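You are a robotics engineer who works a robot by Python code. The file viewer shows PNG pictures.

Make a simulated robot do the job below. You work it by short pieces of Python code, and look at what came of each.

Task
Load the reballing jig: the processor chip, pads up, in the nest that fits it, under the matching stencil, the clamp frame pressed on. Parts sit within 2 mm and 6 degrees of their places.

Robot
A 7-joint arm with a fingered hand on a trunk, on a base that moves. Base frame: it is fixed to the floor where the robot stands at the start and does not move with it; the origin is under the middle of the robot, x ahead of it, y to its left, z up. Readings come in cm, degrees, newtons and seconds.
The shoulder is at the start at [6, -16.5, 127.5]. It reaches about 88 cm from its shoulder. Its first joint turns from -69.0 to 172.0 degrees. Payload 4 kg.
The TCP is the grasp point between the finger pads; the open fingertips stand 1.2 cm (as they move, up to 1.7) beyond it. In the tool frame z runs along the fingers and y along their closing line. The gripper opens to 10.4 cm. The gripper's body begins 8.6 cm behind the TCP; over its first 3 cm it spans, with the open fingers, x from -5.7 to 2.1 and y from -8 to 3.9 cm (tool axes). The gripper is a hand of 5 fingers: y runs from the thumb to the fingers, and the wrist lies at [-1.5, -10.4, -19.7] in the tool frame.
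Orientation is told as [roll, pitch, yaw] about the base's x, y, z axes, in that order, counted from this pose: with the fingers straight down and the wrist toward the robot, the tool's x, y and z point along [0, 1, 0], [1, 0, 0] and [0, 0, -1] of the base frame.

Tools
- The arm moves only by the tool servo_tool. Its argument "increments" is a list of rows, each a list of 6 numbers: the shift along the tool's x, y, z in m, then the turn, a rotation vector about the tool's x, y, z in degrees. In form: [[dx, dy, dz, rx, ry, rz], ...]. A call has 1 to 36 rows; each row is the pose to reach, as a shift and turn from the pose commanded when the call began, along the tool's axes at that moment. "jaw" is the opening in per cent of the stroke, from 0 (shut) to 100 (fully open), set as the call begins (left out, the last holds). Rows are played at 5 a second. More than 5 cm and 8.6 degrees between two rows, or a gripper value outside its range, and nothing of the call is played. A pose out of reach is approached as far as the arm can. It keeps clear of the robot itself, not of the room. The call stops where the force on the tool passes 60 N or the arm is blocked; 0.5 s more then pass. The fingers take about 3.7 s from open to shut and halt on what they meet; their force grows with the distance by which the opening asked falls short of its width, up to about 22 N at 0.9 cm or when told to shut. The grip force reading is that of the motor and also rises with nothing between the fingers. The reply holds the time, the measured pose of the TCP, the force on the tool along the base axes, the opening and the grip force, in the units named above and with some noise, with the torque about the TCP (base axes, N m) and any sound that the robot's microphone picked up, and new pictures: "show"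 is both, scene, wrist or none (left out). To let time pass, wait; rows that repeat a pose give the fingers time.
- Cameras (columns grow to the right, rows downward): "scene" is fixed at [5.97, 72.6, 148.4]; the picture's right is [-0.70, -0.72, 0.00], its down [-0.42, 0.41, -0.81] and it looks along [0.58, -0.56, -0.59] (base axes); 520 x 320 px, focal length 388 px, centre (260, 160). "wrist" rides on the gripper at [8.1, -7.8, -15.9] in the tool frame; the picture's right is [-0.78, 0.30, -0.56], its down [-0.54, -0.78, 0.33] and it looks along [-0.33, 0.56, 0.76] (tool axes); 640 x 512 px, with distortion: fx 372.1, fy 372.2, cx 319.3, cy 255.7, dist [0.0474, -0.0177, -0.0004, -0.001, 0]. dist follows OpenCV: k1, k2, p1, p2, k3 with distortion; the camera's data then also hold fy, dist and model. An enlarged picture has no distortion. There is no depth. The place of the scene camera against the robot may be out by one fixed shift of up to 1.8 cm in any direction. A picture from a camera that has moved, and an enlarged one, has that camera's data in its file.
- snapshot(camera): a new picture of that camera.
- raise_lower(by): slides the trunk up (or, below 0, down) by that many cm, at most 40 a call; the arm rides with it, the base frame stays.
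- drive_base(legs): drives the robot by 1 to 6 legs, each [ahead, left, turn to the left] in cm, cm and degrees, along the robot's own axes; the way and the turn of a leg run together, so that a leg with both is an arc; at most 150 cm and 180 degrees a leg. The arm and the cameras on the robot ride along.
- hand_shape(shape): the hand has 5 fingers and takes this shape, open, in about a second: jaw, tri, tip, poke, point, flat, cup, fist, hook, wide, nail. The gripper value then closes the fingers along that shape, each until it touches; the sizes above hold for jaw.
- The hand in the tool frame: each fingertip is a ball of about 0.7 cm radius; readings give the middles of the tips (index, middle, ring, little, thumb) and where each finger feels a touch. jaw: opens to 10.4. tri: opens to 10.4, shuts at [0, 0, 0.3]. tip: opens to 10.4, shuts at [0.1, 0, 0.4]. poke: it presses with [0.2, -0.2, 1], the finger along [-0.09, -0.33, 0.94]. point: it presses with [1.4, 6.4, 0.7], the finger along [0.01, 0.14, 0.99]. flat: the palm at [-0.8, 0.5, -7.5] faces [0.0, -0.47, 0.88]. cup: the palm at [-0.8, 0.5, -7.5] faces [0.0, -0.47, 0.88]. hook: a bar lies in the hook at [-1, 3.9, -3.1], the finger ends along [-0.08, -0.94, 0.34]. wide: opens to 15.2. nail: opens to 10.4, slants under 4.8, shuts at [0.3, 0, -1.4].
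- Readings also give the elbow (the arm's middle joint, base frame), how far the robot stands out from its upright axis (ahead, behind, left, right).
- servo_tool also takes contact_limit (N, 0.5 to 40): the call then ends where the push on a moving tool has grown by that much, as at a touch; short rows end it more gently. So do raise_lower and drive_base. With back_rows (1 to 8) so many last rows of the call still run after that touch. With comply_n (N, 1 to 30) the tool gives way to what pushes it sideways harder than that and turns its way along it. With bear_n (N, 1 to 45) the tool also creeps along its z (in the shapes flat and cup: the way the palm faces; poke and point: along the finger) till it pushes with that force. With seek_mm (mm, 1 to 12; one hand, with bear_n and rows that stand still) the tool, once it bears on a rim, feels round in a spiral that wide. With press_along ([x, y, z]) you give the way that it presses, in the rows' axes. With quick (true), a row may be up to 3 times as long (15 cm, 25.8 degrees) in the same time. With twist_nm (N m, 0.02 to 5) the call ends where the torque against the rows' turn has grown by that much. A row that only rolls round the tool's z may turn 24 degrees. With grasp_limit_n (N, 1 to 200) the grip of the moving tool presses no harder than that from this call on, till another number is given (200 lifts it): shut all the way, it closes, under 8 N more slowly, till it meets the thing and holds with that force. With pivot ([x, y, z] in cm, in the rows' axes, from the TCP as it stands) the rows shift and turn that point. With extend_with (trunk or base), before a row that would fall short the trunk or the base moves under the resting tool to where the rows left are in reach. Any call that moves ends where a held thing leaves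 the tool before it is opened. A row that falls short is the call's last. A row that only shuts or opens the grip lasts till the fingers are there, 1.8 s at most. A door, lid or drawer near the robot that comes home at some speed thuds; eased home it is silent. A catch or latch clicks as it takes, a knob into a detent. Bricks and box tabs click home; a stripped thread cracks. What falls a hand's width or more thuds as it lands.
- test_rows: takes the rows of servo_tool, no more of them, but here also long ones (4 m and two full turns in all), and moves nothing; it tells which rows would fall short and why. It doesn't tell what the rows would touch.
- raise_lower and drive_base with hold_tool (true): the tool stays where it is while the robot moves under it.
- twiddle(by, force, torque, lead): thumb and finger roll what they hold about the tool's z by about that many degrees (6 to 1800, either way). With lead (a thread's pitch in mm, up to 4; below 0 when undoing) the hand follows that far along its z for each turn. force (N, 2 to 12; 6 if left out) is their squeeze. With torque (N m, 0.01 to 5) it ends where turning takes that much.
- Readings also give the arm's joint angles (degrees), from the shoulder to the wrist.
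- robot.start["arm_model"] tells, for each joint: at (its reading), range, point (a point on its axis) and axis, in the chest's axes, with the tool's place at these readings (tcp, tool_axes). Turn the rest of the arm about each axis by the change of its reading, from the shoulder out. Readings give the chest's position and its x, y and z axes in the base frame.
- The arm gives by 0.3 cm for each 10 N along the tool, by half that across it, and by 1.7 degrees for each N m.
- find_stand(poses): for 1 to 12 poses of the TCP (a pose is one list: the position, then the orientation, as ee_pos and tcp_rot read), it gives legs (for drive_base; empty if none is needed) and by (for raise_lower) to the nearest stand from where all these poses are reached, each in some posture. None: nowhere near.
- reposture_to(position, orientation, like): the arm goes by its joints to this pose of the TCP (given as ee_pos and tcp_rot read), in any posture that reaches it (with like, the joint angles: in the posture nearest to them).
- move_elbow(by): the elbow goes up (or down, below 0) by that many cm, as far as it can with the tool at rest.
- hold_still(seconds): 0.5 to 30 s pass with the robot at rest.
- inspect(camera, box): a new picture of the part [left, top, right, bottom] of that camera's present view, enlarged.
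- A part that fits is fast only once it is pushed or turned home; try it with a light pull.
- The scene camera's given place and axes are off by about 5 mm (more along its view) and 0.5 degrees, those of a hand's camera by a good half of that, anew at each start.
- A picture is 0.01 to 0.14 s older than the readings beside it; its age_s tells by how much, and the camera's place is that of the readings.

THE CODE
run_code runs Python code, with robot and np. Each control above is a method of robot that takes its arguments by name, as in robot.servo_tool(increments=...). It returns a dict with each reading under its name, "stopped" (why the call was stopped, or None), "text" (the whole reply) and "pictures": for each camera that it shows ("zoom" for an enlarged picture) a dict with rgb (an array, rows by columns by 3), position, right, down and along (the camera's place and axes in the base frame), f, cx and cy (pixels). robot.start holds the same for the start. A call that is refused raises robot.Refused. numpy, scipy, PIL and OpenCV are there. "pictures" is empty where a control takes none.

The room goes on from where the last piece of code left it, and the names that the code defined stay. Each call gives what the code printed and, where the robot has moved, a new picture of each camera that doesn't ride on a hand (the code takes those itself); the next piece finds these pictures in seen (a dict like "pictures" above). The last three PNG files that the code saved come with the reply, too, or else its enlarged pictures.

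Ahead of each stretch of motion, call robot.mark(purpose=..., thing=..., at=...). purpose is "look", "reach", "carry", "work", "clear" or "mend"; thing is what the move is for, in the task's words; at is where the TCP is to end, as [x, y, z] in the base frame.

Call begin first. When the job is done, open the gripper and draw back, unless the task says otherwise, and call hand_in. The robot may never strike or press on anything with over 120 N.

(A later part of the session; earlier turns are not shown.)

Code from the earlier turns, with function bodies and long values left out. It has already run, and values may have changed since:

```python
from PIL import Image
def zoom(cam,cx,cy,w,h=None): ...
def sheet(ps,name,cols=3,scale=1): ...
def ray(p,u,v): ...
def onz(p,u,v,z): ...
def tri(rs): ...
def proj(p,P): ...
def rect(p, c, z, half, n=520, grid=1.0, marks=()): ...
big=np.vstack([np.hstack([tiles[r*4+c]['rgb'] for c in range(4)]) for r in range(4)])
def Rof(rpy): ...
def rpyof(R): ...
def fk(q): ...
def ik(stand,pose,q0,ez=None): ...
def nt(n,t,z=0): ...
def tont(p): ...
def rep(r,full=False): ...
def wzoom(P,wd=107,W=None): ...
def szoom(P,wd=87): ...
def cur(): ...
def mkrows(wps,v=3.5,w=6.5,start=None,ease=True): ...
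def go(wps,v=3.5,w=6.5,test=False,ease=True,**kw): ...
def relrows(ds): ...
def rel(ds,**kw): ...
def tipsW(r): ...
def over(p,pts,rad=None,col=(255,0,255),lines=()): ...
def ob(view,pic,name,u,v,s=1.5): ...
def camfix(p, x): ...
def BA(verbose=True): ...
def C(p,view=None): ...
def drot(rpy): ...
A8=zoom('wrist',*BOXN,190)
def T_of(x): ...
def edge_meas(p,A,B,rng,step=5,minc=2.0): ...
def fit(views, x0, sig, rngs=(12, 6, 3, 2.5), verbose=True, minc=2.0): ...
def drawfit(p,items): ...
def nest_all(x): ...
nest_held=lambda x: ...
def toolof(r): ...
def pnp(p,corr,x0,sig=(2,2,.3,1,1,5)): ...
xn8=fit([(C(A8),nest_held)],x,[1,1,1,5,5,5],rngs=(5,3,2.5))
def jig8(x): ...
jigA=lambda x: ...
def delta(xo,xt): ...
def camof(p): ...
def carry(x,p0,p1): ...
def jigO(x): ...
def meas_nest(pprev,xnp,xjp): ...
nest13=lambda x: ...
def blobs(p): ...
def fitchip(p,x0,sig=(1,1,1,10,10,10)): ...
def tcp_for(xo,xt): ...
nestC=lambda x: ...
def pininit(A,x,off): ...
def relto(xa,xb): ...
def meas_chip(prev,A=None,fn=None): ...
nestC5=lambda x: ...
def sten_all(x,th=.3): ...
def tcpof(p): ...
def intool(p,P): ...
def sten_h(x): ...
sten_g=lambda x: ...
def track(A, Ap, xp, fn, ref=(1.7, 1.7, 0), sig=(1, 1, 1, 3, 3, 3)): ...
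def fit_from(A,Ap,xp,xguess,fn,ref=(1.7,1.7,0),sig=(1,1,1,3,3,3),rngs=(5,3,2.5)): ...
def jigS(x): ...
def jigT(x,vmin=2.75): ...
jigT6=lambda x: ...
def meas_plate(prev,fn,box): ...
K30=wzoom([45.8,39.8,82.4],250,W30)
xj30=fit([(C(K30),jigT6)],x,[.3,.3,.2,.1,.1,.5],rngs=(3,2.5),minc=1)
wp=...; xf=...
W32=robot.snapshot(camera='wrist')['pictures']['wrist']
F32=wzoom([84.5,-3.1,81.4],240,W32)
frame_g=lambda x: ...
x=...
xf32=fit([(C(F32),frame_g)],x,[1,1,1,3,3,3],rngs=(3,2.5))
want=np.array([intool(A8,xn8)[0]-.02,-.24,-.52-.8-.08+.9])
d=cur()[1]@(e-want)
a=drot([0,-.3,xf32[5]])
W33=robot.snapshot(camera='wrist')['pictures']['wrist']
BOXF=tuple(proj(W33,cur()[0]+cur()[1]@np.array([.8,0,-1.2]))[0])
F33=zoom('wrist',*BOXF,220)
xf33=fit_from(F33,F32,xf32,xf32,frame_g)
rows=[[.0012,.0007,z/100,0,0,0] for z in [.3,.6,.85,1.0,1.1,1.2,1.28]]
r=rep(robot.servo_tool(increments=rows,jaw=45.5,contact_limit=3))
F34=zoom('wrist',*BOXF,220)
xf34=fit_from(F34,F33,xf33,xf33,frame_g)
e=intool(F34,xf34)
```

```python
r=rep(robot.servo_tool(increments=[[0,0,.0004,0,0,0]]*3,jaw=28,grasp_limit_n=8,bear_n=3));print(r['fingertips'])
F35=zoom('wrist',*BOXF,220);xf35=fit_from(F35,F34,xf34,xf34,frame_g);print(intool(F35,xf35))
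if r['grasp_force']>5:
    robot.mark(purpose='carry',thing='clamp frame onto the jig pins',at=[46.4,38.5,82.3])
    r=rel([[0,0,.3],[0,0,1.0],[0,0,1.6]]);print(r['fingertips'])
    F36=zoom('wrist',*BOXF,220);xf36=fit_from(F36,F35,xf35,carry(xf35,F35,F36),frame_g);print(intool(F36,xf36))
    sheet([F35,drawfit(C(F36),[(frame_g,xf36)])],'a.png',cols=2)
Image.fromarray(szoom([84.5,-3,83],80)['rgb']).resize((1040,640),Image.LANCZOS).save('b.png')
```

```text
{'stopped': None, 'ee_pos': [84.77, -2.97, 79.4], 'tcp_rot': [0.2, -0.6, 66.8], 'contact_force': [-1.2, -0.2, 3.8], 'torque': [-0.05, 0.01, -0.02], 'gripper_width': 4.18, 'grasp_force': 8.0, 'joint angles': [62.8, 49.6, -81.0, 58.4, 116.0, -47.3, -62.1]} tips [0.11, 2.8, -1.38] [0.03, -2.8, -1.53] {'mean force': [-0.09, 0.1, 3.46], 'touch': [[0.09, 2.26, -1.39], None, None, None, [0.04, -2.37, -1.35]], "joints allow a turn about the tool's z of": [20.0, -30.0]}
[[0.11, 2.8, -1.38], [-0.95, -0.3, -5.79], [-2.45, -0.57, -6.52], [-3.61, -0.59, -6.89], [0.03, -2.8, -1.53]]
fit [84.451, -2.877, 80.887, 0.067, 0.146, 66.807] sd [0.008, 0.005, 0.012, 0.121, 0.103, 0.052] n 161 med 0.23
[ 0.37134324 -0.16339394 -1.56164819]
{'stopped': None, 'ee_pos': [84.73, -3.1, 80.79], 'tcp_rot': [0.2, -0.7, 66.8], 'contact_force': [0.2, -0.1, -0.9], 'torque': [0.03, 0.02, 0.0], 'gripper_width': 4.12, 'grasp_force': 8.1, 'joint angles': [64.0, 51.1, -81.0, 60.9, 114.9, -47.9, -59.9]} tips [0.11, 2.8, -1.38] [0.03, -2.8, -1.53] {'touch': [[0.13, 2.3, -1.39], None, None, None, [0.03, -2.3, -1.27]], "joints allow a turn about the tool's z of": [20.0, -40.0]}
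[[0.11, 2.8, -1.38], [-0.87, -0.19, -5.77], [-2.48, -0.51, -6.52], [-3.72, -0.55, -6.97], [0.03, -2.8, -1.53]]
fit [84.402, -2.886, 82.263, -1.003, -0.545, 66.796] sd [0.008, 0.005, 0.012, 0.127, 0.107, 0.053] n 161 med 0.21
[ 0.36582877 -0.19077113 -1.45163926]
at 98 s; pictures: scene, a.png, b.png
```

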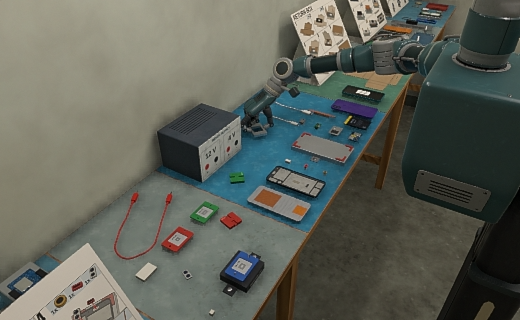

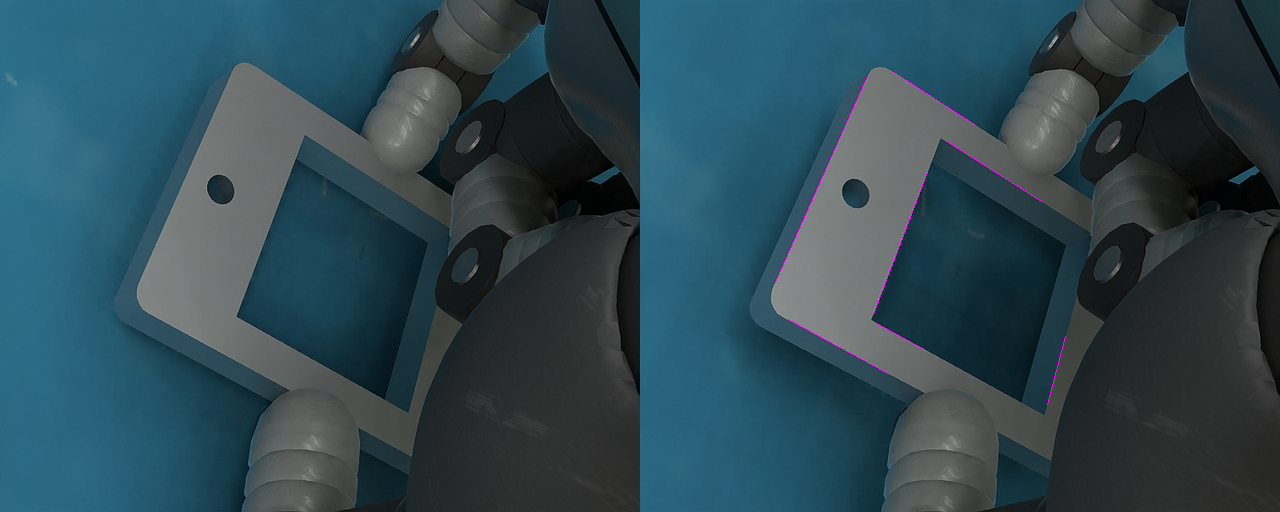

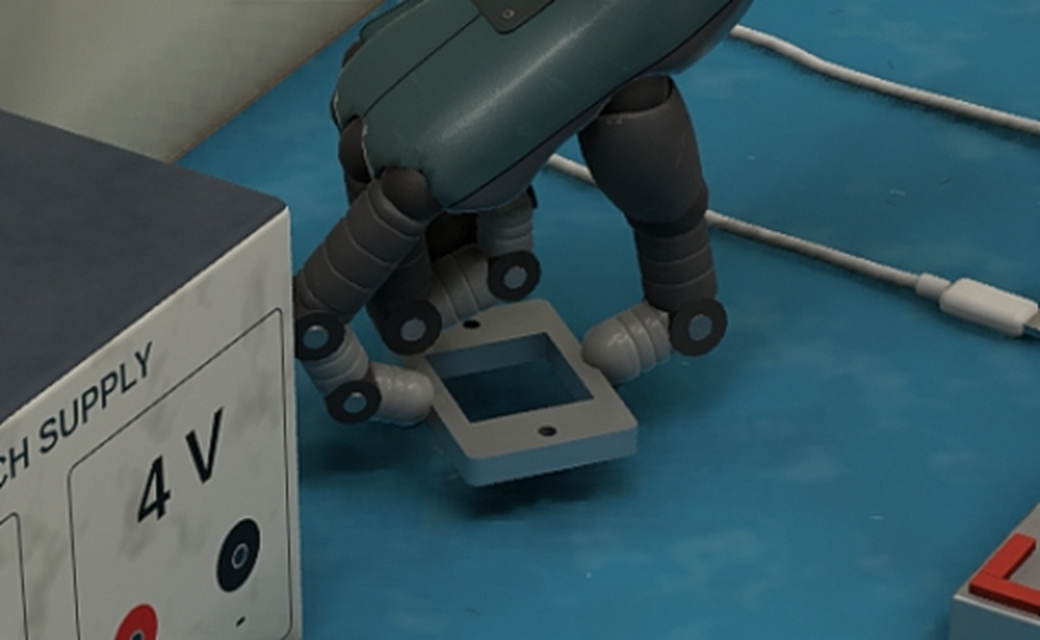

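```python
wp=[[83.5,-3.3,83.3,0,-.7,65],[72,-5.2,85.3,0.3,-.5,42],[*nt(55.0,-21.3,85.2),.8,0,15.6]]
r=go(wp,v=3.0,w=5.5)
F37=zoom('wrist',*BOXF,220);xf37=fit_from(F37,F36,xf36,carry(xf36,F36,F37),frame_g,ref=(0,2.7,0));e=intool(F37,xf37);print(e)
if r['stopped'] is None and e[2]<-1.33 and abs(xf37[3])<6:
    r=rep(robot.drive_base(legs=[[0,46,0]]))
    BF=(BOXF[0]-35,BOXF[1]+12,250)
    F38=zoom('wrist',*BF)
    xf38=fit([(C(F38),frame_g)],carry(xf37,F37,F38),[1,1,1,3,3,3],rngs=(5,3,2.5));print(intool(F38,xf38))
    drawfit(C(F38),[(frame_g,xf38),(jigT6,xj30)]).resize((1280,1024),Image.LANCZOS).save('a.png')
else: drawfit(C(F37),[(frame_g,xf37)]).resize((1280,1024),Image.LANCZOS).save('a.png')
```

```text
{'stopped': None, 'ee_pos': [58.55, -5.9, 85.27], 'tcp_rot': [0.7, 0.1, 15.7], 'contact_force': [-0.2, 0.4, 0.0], 'torque': [0.01, 0.01, -0.01], 'gripper_width': 4.12, 'grasp_force': 7.6, 'joint angles': [54.1, 87.8, -91.7, 138.0, 20.2, -50.8, 76.7]} tips [0.11, 2.8, -1.38] [0.03, -2.8, -1.53] {'touch': [[0.04, 2.33, -1.45], None, None, None, [0.0, -2.34, -1.29]], "joints allow a turn about the tool's z of": [100.0, -30.0]}
fit [58.217, -5.548, 86.608, -0.497, 0.346, 15.625] sd [0.009, 0.004, 0.012, 0.131, 0.112, 0.053] n 157 med 0.18
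[ 0.36341075 -0.18909479 -1.44782936]
{'stopped': None, 'ee_pos': [47.16, 38.87, 85.22], 'tcp_rot': [0.8, 0.2, 15.4], 'contact_force': [-0.3, 0.4, -0.7], 'torque': [-0.04, 0.01, -0.01], 'gripper_width': 4.12, 'grasp_force': 7.8, 'joint angles': [54.2, 87.8, -91.6, 138.0, 20.5, -50.7, 76.4]} tips [0.11, 2.8, -1.38] [0.03, -2.8, -1.53] {'touch': [[0.1, 2.28, -1.44], None, None, None, [0.0, -2.33, -1.28]]}
fit [47.022, 39.06, 86.758, -0.692, 0.407, 15.549] sd [0.01, 0.005, 0.015, 0.155, 0.128, 0.062] n 140 med 0.16
[ 0.36363025 -0.1915978  -1.44709965]
at 104 s; pictures: scene, a.png
```

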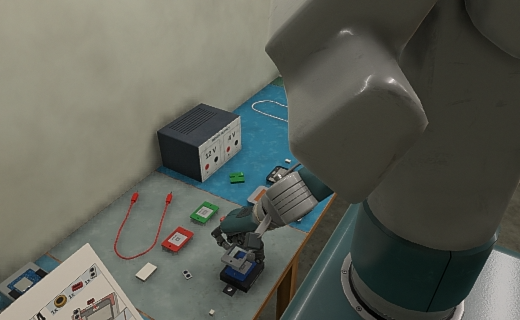

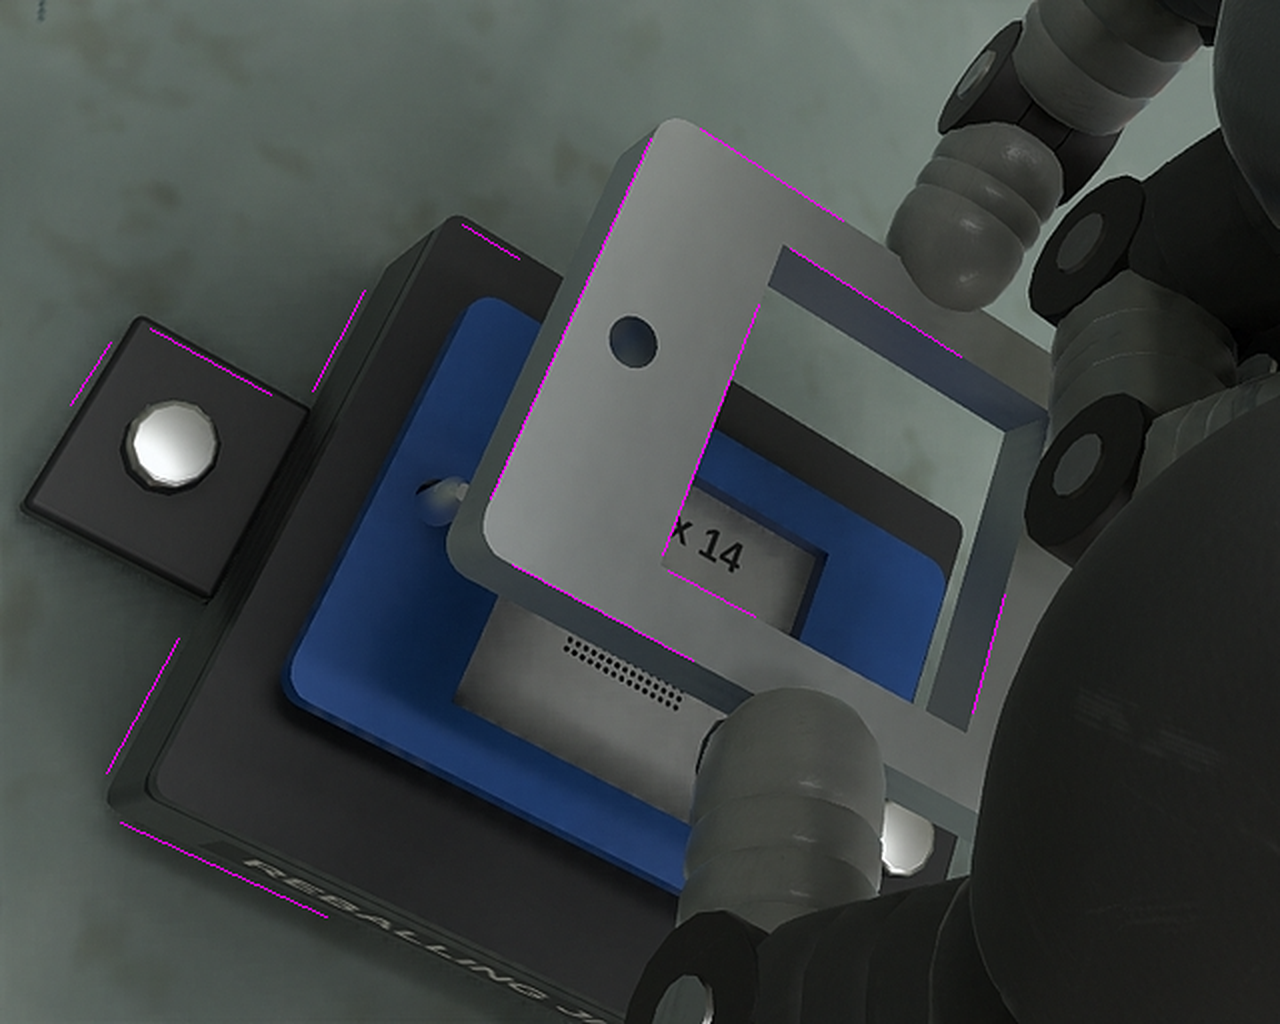

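```python
xj38=fit_from(F38,K30,xj30,xj30,jigT6,ref=(1.15,5.9,-1.7),sig=[.3,.3,.2,.1,.1,.5],rngs=(4,3,2.5))
print(relto(xf38,xj38).round(3))
def meas_plate(prev,fn,box,ref=(0,2.7,0)):
    Ap,xp,xjp=prev
    A=zoom('wrist',*box)
    x=fit_from(A,Ap,xp,carry(xp,Ap,A),fn,ref=ref)
    xj=fit_from(A,Ap,xjp,xjp,jigT6,ref=(1.15,5.9,-1.7),sig=[.3,.3,.2,.1,.1,.5],rngs=(4,3,2.5))
    e=relto(x,xj);print('part in jig',e.round(3),'in tool',intool(A,x).round(2))
    drawfit(C(A),[(fn,x),(jigT6,xj)]).resize((1280,1024),Image.LANCZOS).save('a.png')
    return (A,x,xj),e
xt=xj38.copy();xt[2]+=1.52+.8+.3;xt[3:5]=[-.22,.04]
d,a=delta(xf38,xt);print(d,a)
r=rel([[d[0]*kx,d[1]*kx,d[2]*kz,*(a*kx)] for kx,kz in [(.35,.15),(.8,.5),(1,.82),(1,1)]])
MF,e=meas_plate((F38,xf38,xj38),frame_g,BF)
```

```text
fit [46.211, 38.802, 82.19, -0.374, 0.052, 15.113] sd [0.007, 0.004, 0.017, 0.097, 0.1, 0.054] n 67 med 0.14
[ 0.846  0.007  4.569 -0.318  0.353  0.439]
[-0.80639713 -0.24381464 -1.94962792] [ 0.55195008 -0.22966438 -0.43846282]
{'stopped': None, 'ee_pos': [46.3, 38.74, 83.23], 'tcp_rot': [1.0, -0.2, 14.9], 'contact_force': [0.5, 0.1, -0.6], 'torque': [-0.01, 0.01, -0.02], 'gripper_width': 4.12, 'grasp_force': 8.1, 'joint angles': [51.2, 87.1, -93.5, 136.9, 13.8, -49.5, 81.3]} tips [0.11, 2.8, -1.38] [0.03, -2.8, -1.53] {'touch': [[0.12, 2.26, -1.38], None, None, None, [0.01, -2.33, -1.3]], "joints allow a turn about the tool's z of": [100.0, -20.0]}
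fit [46.17, 38.974, 84.766, -0.328, -0.022, 15.037] sd [0.01, 0.005, 0.014, 0.152, 0.128, 0.062] n 141 med 0.19
fit [46.143, 38.949, 82.138, -0.373, 0.052, 15.09] sd [0.006, 0.004, 0.014, 0.094, 0.099, 0.052] n 62 med 0.07
part in jig [ 0.031  0.     2.628  0.045 -0.073 -0.054] in tool [ 0.36 -0.19 -1.45]
at 105 s; pictures: scene, a.png
```

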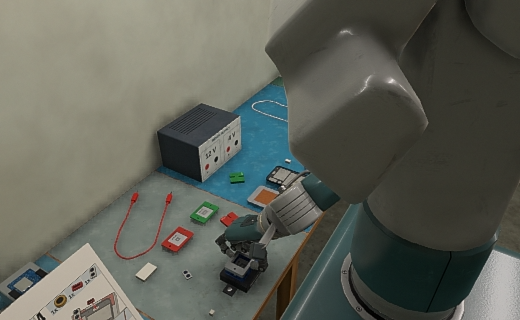

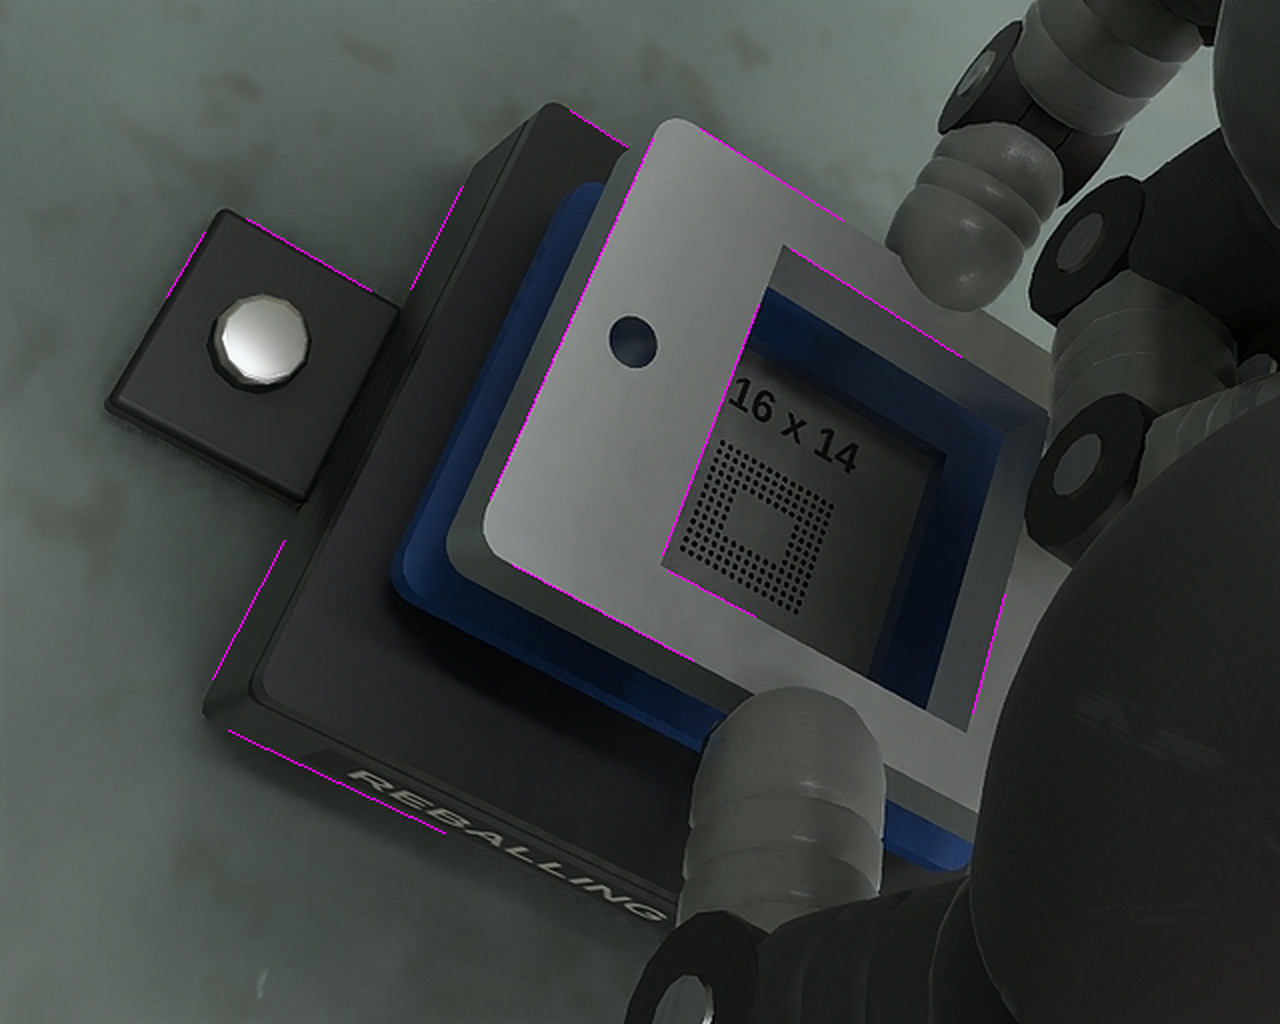

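```python
r=rel([nt(-.025,0,-z) for z in [.22,.44,.62,.78,.92,1.05]],contact_limit=3)
MF,e=meas_plate(MF,frame_g,BF)
```

```text
{'stopped': None, 'ee_pos': [46.4, 38.63, 82.27], 'tcp_rot': [1.0, -0.2, 14.9], 'contact_force': [-0.2, 0.4, 1.3], 'torque': [-0.03, 0.0, -0.01], 'gripper_width': 4.12, 'grasp_force': 8.3, 'joint angles': [50.2, 86.2, -94.1, 135.8, 11.9, -49.0, 82.5]} tips [0.11, 2.8, -1.38] [0.03, -2.8, -1.53] {'touch': [[0.0, 2.28, -1.44], None, None, None, [-0.02, -2.23, -1.38]], "joints allow a turn about the tool's z of": [100.0, -20.0]}
fit [46.218, 38.883, 83.84, 0.015, -0.203, 15.028] sd [0.01, 0.005, 0.014, 0.15, 0.128, 0.062] n 142 med 0.2
fit [46.174, 38.9, 82.105, -0.38, 0.053, 14.975] sd [0.005, 0.004, 0.013, 0.093, 0.099, 0.048] n 75 med 0.09
part in jig [ 0.037 -0.04   1.735  0.396 -0.256  0.051] in tool [ 0.36 -0.19 -1.47]
at 107 s; pictures: scene, a.png
```

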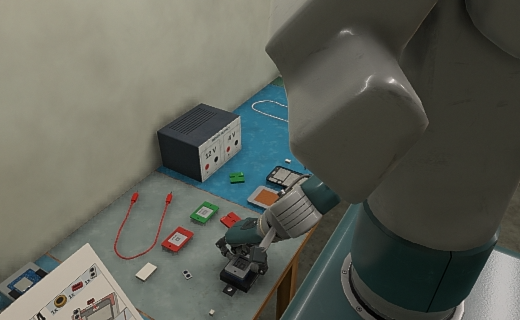

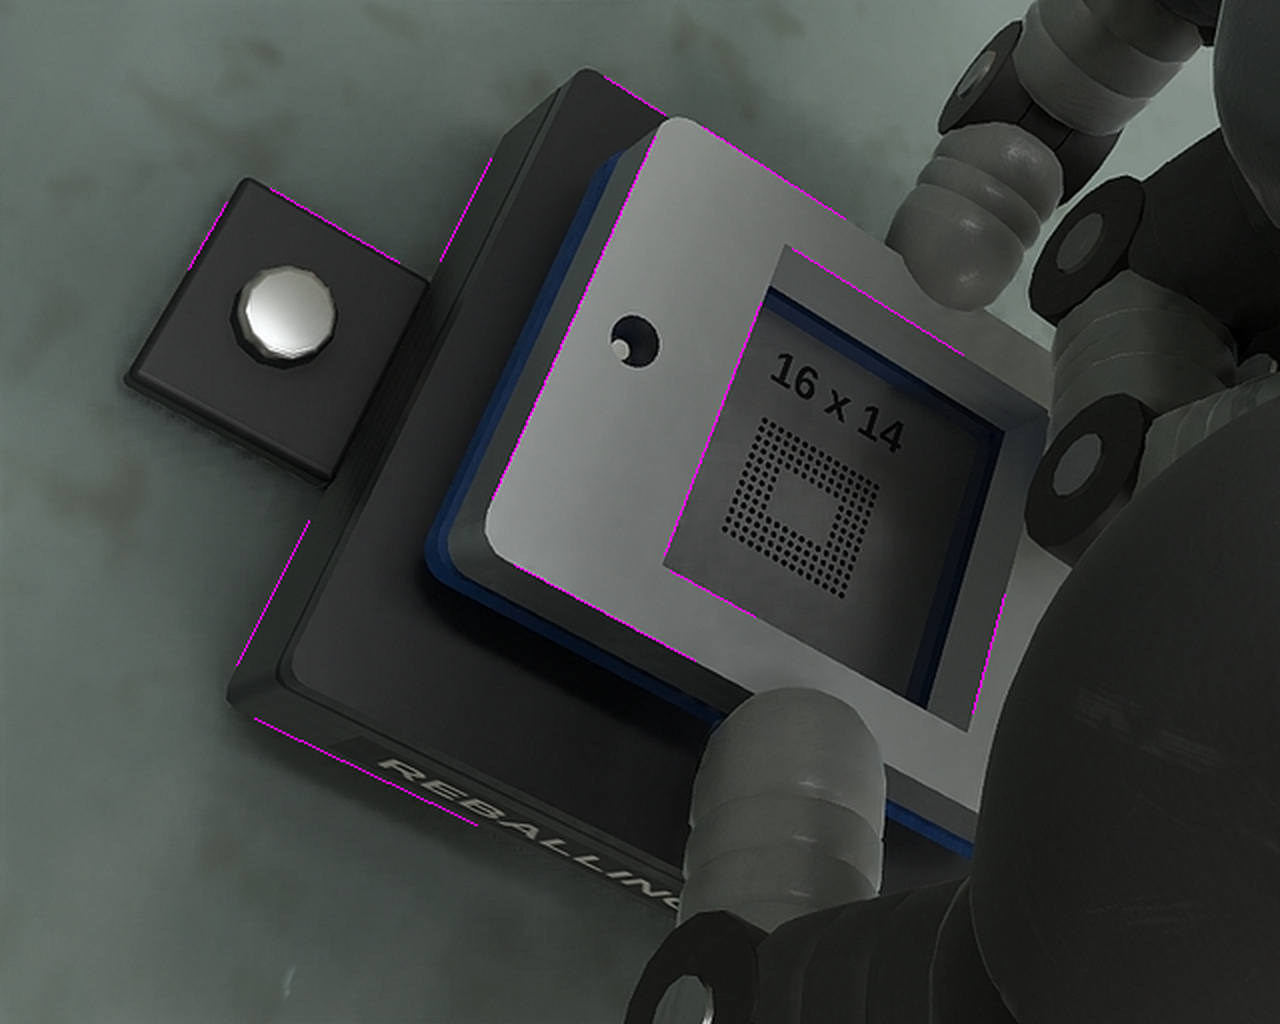

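```python
robot.mark(purpose='work',thing='clamp frame: press on',at=[46.4,38.65,81.9])
r=rel([nt(-.03,.03,-z) for z in [.12,.24,.36,.48,.58]],contact_limit=11,grasp_limit_n=14);print(r['text'])
MF,e=meas_plate(MF,frame_g,BF)
```

```text
{'stopped': None, 'ee_pos': [46.43, 38.6, 82.04], 'tcp_rot': [1.0, -0.4, 14.8], 'contact_force': [-0.5, -3.8, 10.1], 'torque': [0.03, 0.04, -0.05], 'gripper_width': 4.17, 'grasp_force': 13.9, 'joint angles': [49.8, 85.7, -94.2, 135.3, 10.9, -49.0, 83.2]} tips [0.17, 2.62, -1.55] [0.03, -2.8, -1.53] {'touch': [[-0.13, 2.35, -1.14], None, None, None, [0.06, -2.27, -1.31]], "joints allow a turn about the tool's z of": [100.0, -30.0], 'heard': 'snap'}
time_s: 107.9
ee_pos: [46.43, 38.6, 82.04]
tcp_rot: [1.0, -0.4, 14.8]
contact_force: [-0.5, -3.8, 10.1]
torque: [0.03, 0.04, -0.05]
gripper_width: 4.17
grasp_force: 13.9
shape: nail
fingertips: [[0.17, 2.62, -1.55], [-0.87, -0.19, -5.77], [-2.44, -0.5, -6.59], [-3.66, -0.67, -7.09], [0.03, -2.8, -1.53]]
touch: [[-0.13, 2.35, -1.14], -, -, -, [0.06, -2.27, -1.31]]
joint angles: [49.8, 85.7, -94.2, 135.3, 10.9, -49.0, 83.2]
elbow: [26.73, 8.11, 117.54]
joints allow a turn about the tool's z of: [100.0, -30.0]
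trunk travel left (down, up): [-70.0, 21.0]
robot x, y, heading: [5.28, 54.17, 14.1]
stands out: [42.5, 24.0, 24.0, 57.4]
chest position: [5.54, 54.23, 120.48]
chest axes: [[0.9697, 0.2444, -0.0002], [-0.2444, 0.9697, 0.0034], [0.001, -0.0032, 1.0]]
heard: snap
fit [46.111, 38.821, 83.746, 0.021, 0.131, 14.944] sd [0.01, 0.005, 0.014, 0.147, 0.124, 0.062] n 143 med 0.21
fit [46.113, 38.823, 82.105, -0.368, 0.065, 15.061] sd [0.004, 0.004, 0.012, 0.092, 0.099, 0.047] n 78 med 0.09
part in jig [-0.004 -0.011  1.642  0.389  0.067 -0.117] in tool [ 0.37 -0.23 -1.67]
at 108 s; pictures: scene, a.png
```

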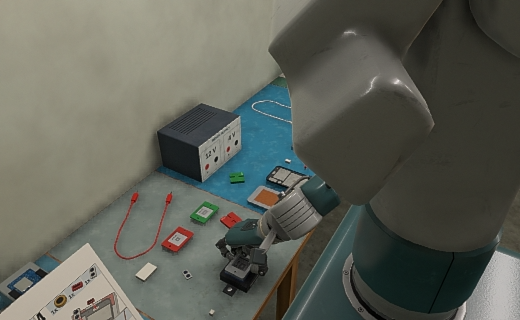

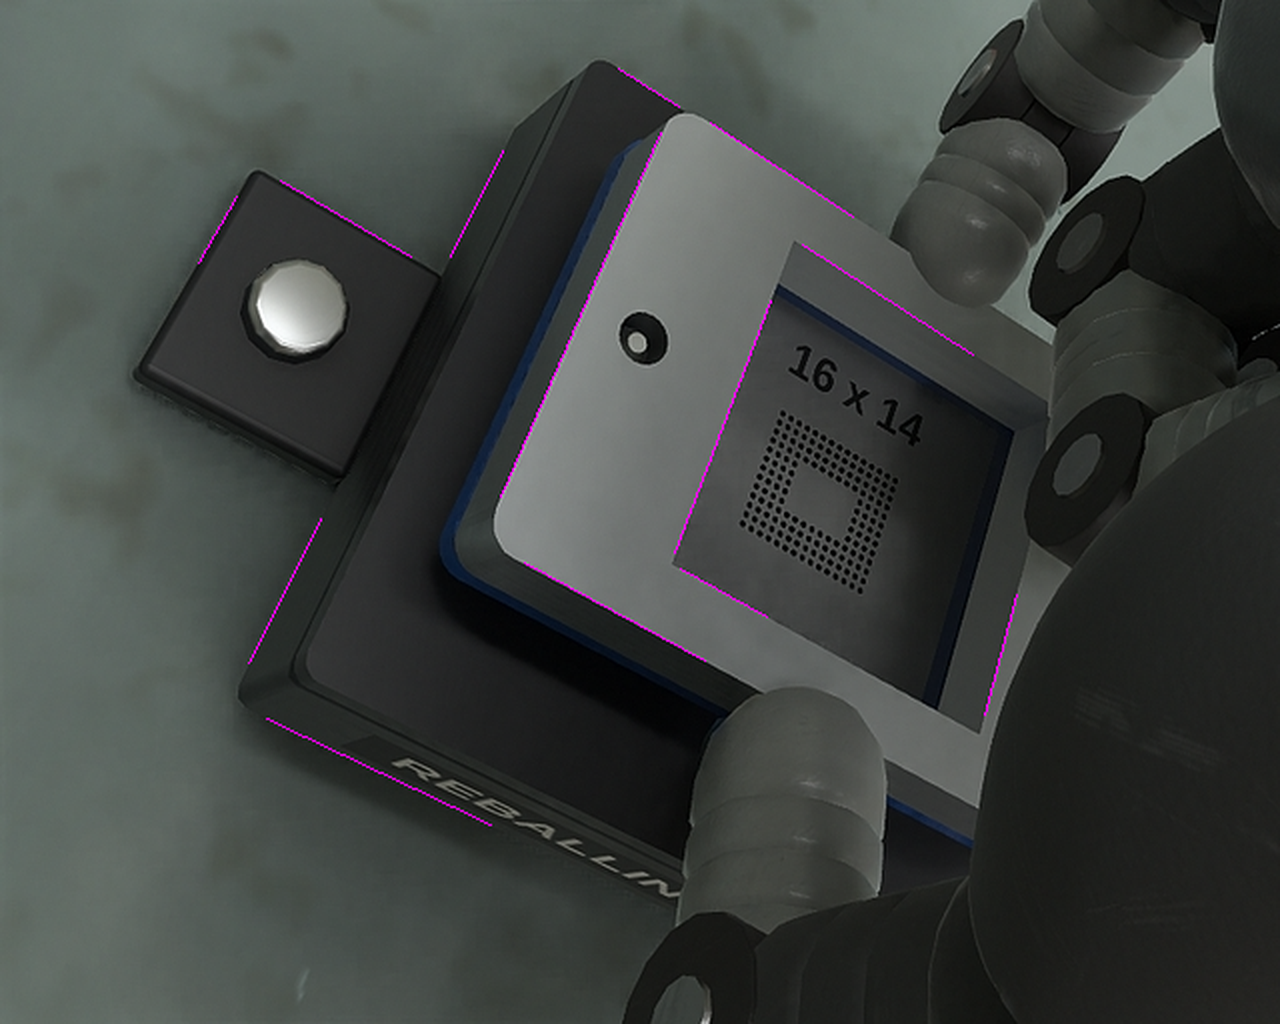

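```python
robot.mark(purpose='work',thing='clamp frame: light pull to check',at=[46.45,38.5,82.35])
r=rel([nt(0,-.04,.2),nt(0,-.08,.38),nt(0,-.08,.38)])
fz=r['mean force'][2];print(fz)
up=float(np.clip((fz+2.5)/25,.03,.25))
r=rel([[0,0,up*.6],[0,0,up],[0,0,up]],contact_limit=max(1.5,fz+3.5))
MF,e=meas_plate(MF,frame_g,BF)
```

```text
{'stopped': None, 'ee_pos': [46.43, 38.59, 82.07], 'tcp_rot': [1.2, -0.2, 14.8], 'contact_force': [-0.6, -0.9, 4.0], 'torque': [0.0, 0.05, -0.01], 'gripper_width': 4.16, 'grasp_force': 14.2, 'joint angles': [49.8, 85.9, -94.1, 135.4, 11.4, -48.9, 82.9]} tips [0.17, 2.62, -1.55] [0.13, -2.91, -1.54] {'touch': [[0.04, 2.39, -1.23], None, None, None, [0.14, -2.32, -1.26]], "joints allow a turn about the tool's z of": [100.0, -20.0]}
Traceback (most recent call last):
  File "code75", line 4, in <module>
    fz=r['mean force'][2];print(fz)
       ~^^^^^^^^^^^^^^
KeyError: 'mean force'
at 109 s; pictures: scene
```

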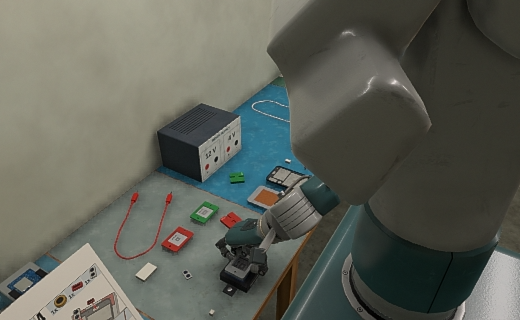

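```python
r=rel([[0,0,.15],[0,0,.28],[0,0,.38]],contact_limit=7)
MF,e=meas_plate(MF,frame_g,BF)
```

```text
{'stopped': None, 'ee_pos': [46.23, 38.56, 82.3], 'tcp_rot': [1.1, 0.0, 14.9], 'contact_force': [0.7, 1.9, -4.5], 'torque': [0.0, 0.03, -0.01], 'gripper_width': 4.14, 'grasp_force': 13.9, 'joint angles': [49.9, 86.4, -93.9, 135.9, 12.0, -48.9, 82.4]} tips [0.19, 2.79, -1.38] [0.14, -2.83, -1.47] {'touch': [[0.09, 2.31, -1.22], None, None, None, [0.06, -2.26, -1.19]], "joints allow a turn about the tool's z of": [100.0, -20.0]}
fit [46.191, 38.932, 83.659, 0.018, 0.103, 14.876] sd [0.01, 0.005, 0.014, 0.153, 0.128, 0.062] n 142 med 0.2
fit [46.193, 38.934, 82.02, -0.346, 0.071, 15.031] sd [0.005, 0.004, 0.013, 0.093, 0.099, 0.048] n 76 med 0.11
part in jig [-0.004 -0.011  1.639  0.364  0.034 -0.154] in tool [ 0.42 -0.17 -1.42]
at 110 s; pictures: scene, a.png
```

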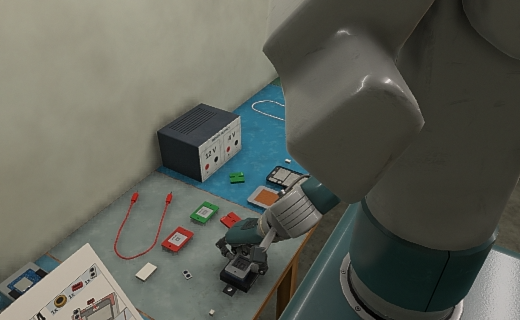

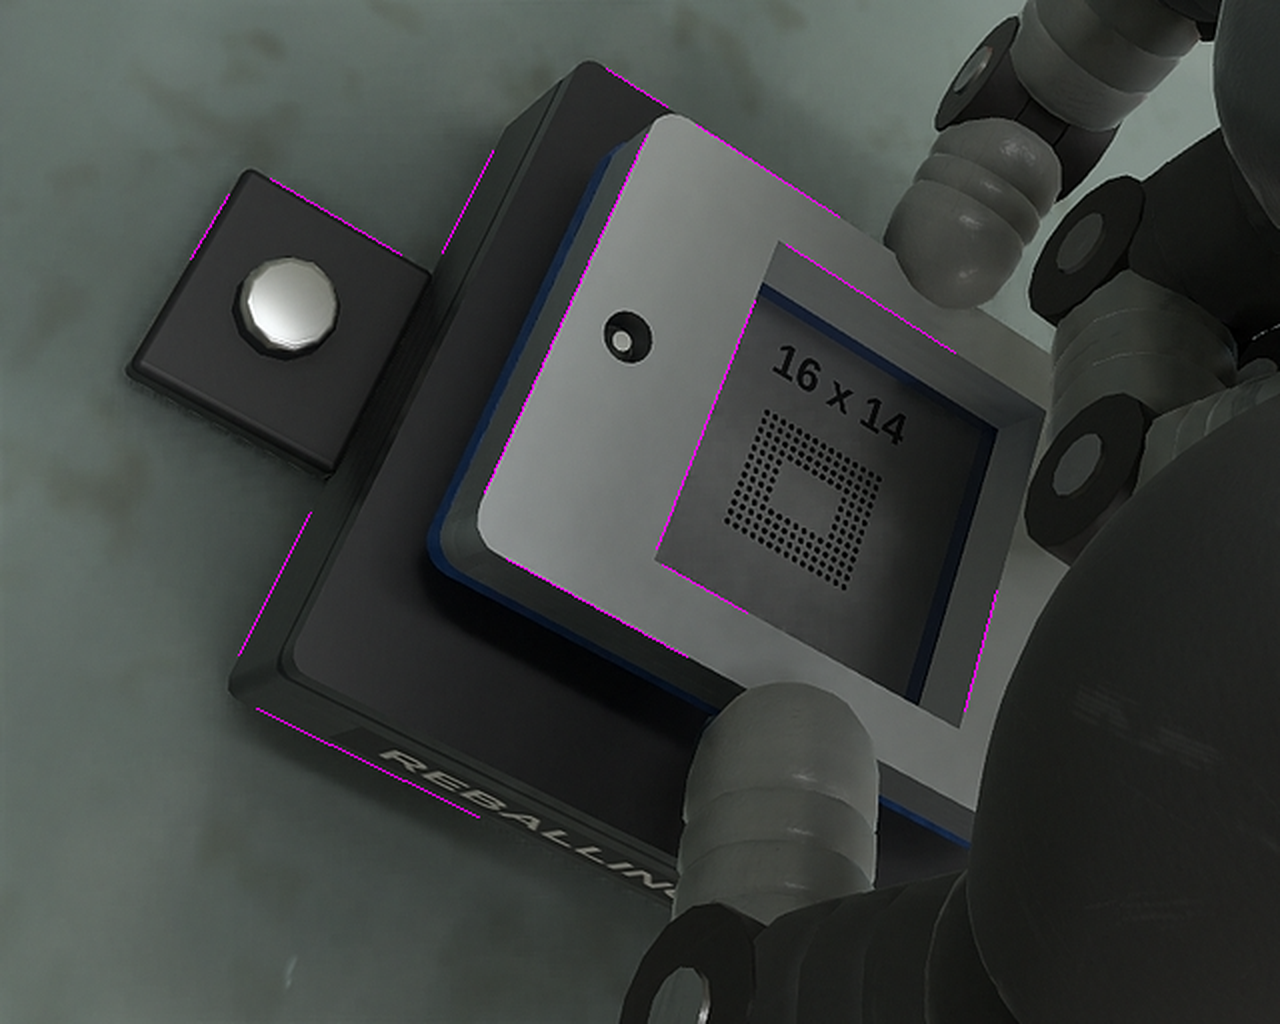

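```python
end=nt(57,14,93)
robot.mark(purpose='clear',thing='clamp frame',at=end.round(1).tolist())
r=rel([[0,0,-.12],[0,0,-.1],[0,0,0],[0,0,.5],[0,0,1.5],[0,0,2.6]],jaw=51)
wp=[[*nt(55.3,23,88.5),0,0,14],[*end,0,0,10]]
t=go(wp,test=True)
if 'every row is in reach' in t['text']: r=go(wp,jaw=100)
W40=robot.snapshot(camera='wrist')['pictures']['wrist']
F40=wzoom([45.9,39.6,82.5],200,W40)
Image.fromarray(F40['rgb']).resize((1280,1024),Image.LANCZOS).save('a.png')
SJ=szoom([46.1,38.8,82.5],70);Image.fromarray(SJ['rgb']).resize((1040,640),Image.LANCZOS).save('b.png')
tiles=[zoom('scene',65+130*c,40+80*rr,130) for rr in range(4) for c in range(4)]
big2=np.vstack([np.hstack([tiles[rr*4+c]['rgb'] for c in range(4)]) for rr in range(4)])
sheet([Image.fromarray(big).crop((300,300,1600,1280)),Image.fromarray(big2).crop((300,300,1600,1280))],'c.png',cols=2,scale=.7)
```

```text
{'stopped': None, 'ee_pos': [46.35, 38.55, 84.98], 'tcp_rot': [1.2, -0.2, 14.9], 'contact_force': [-0.6, 0.2, -0.7], 'torque': [0.0, -0.02, 0.01], 'gripper_width': 5.37, 'grasp_force': 0.0, 'joint angles': [51.9, 89.0, -91.2, 138.9, 17.6, -50.1, 78.7]} tips [0.05, 3.35, -1.01] [0.04, -3.45, -1.09] {"joints allow a turn about the tool's z of": [100.0, -20.0]}
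7 0.028101510386924773 1.1248821497745574
every row is in reach
fingertips at the last pose, as now bent (base frame): [[54.6, 29.1, 94.0], [51.0, 27.5, 97.8], [51.0, 25.8, 98.6], [51.0, 24.7, 99.2], [47.9, 27.8, 94.1]]
{'stopped': None, 'ee_pos': [51.24, 28.39, 92.97], 'tcp_rot': [0.0, 0.0, 10.2], 'contact_force': [-0.8, -0.2, 0.3], 'torque': [-0.01, 0.02, -0.01], 'gripper_width': 9.72, 'grasp_force': 0.1, 'joint angles': [58.7, 105.0, -80.2, 131.9, 51.8, -41.3, 50.7]} tips [0.13, 5.8, 0.23] [0.04, -5.82, 0.22] {"joints allow a turn about the tool's z of": [120.0, -20.0]}
at 118 s; pictures: scene, a.png, b.png, c.png
```

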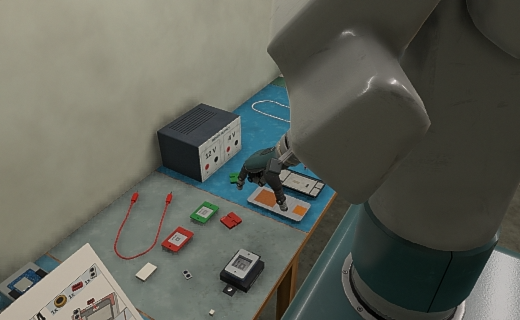

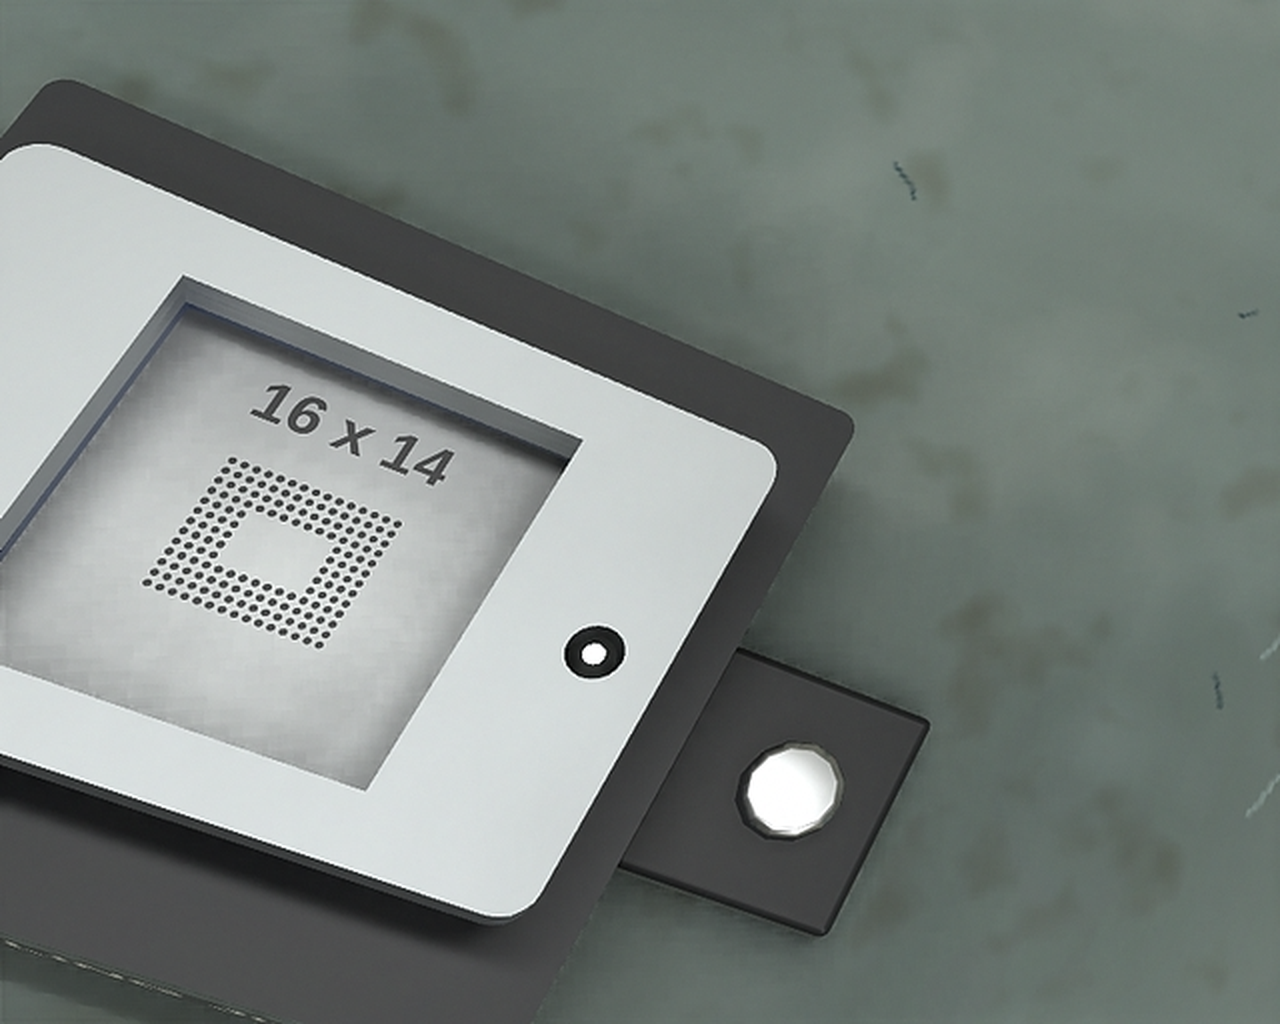

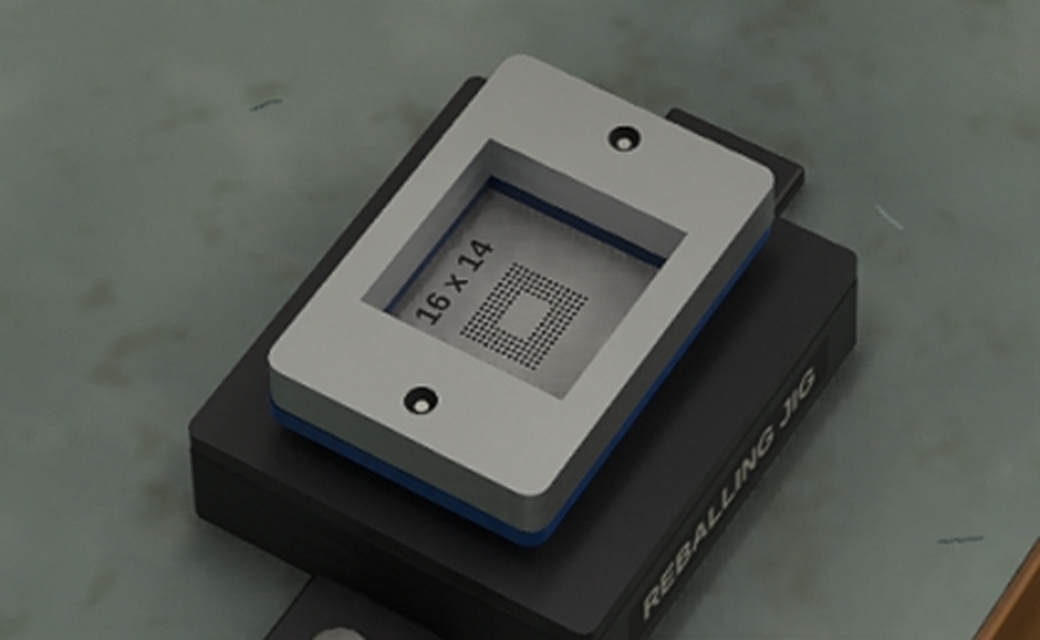

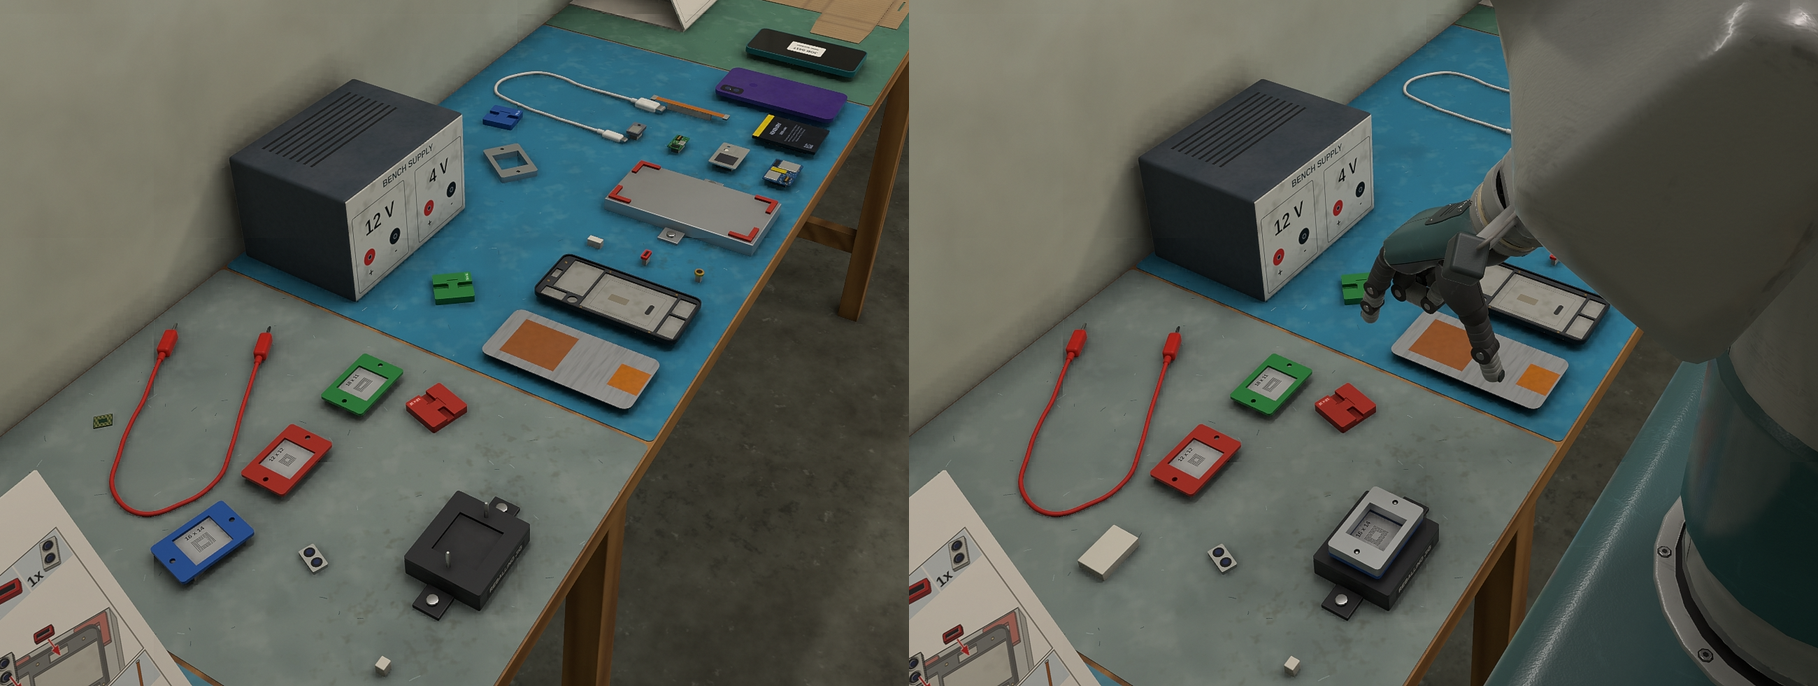

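Request:
hand_in()

```text
Handed in.
```

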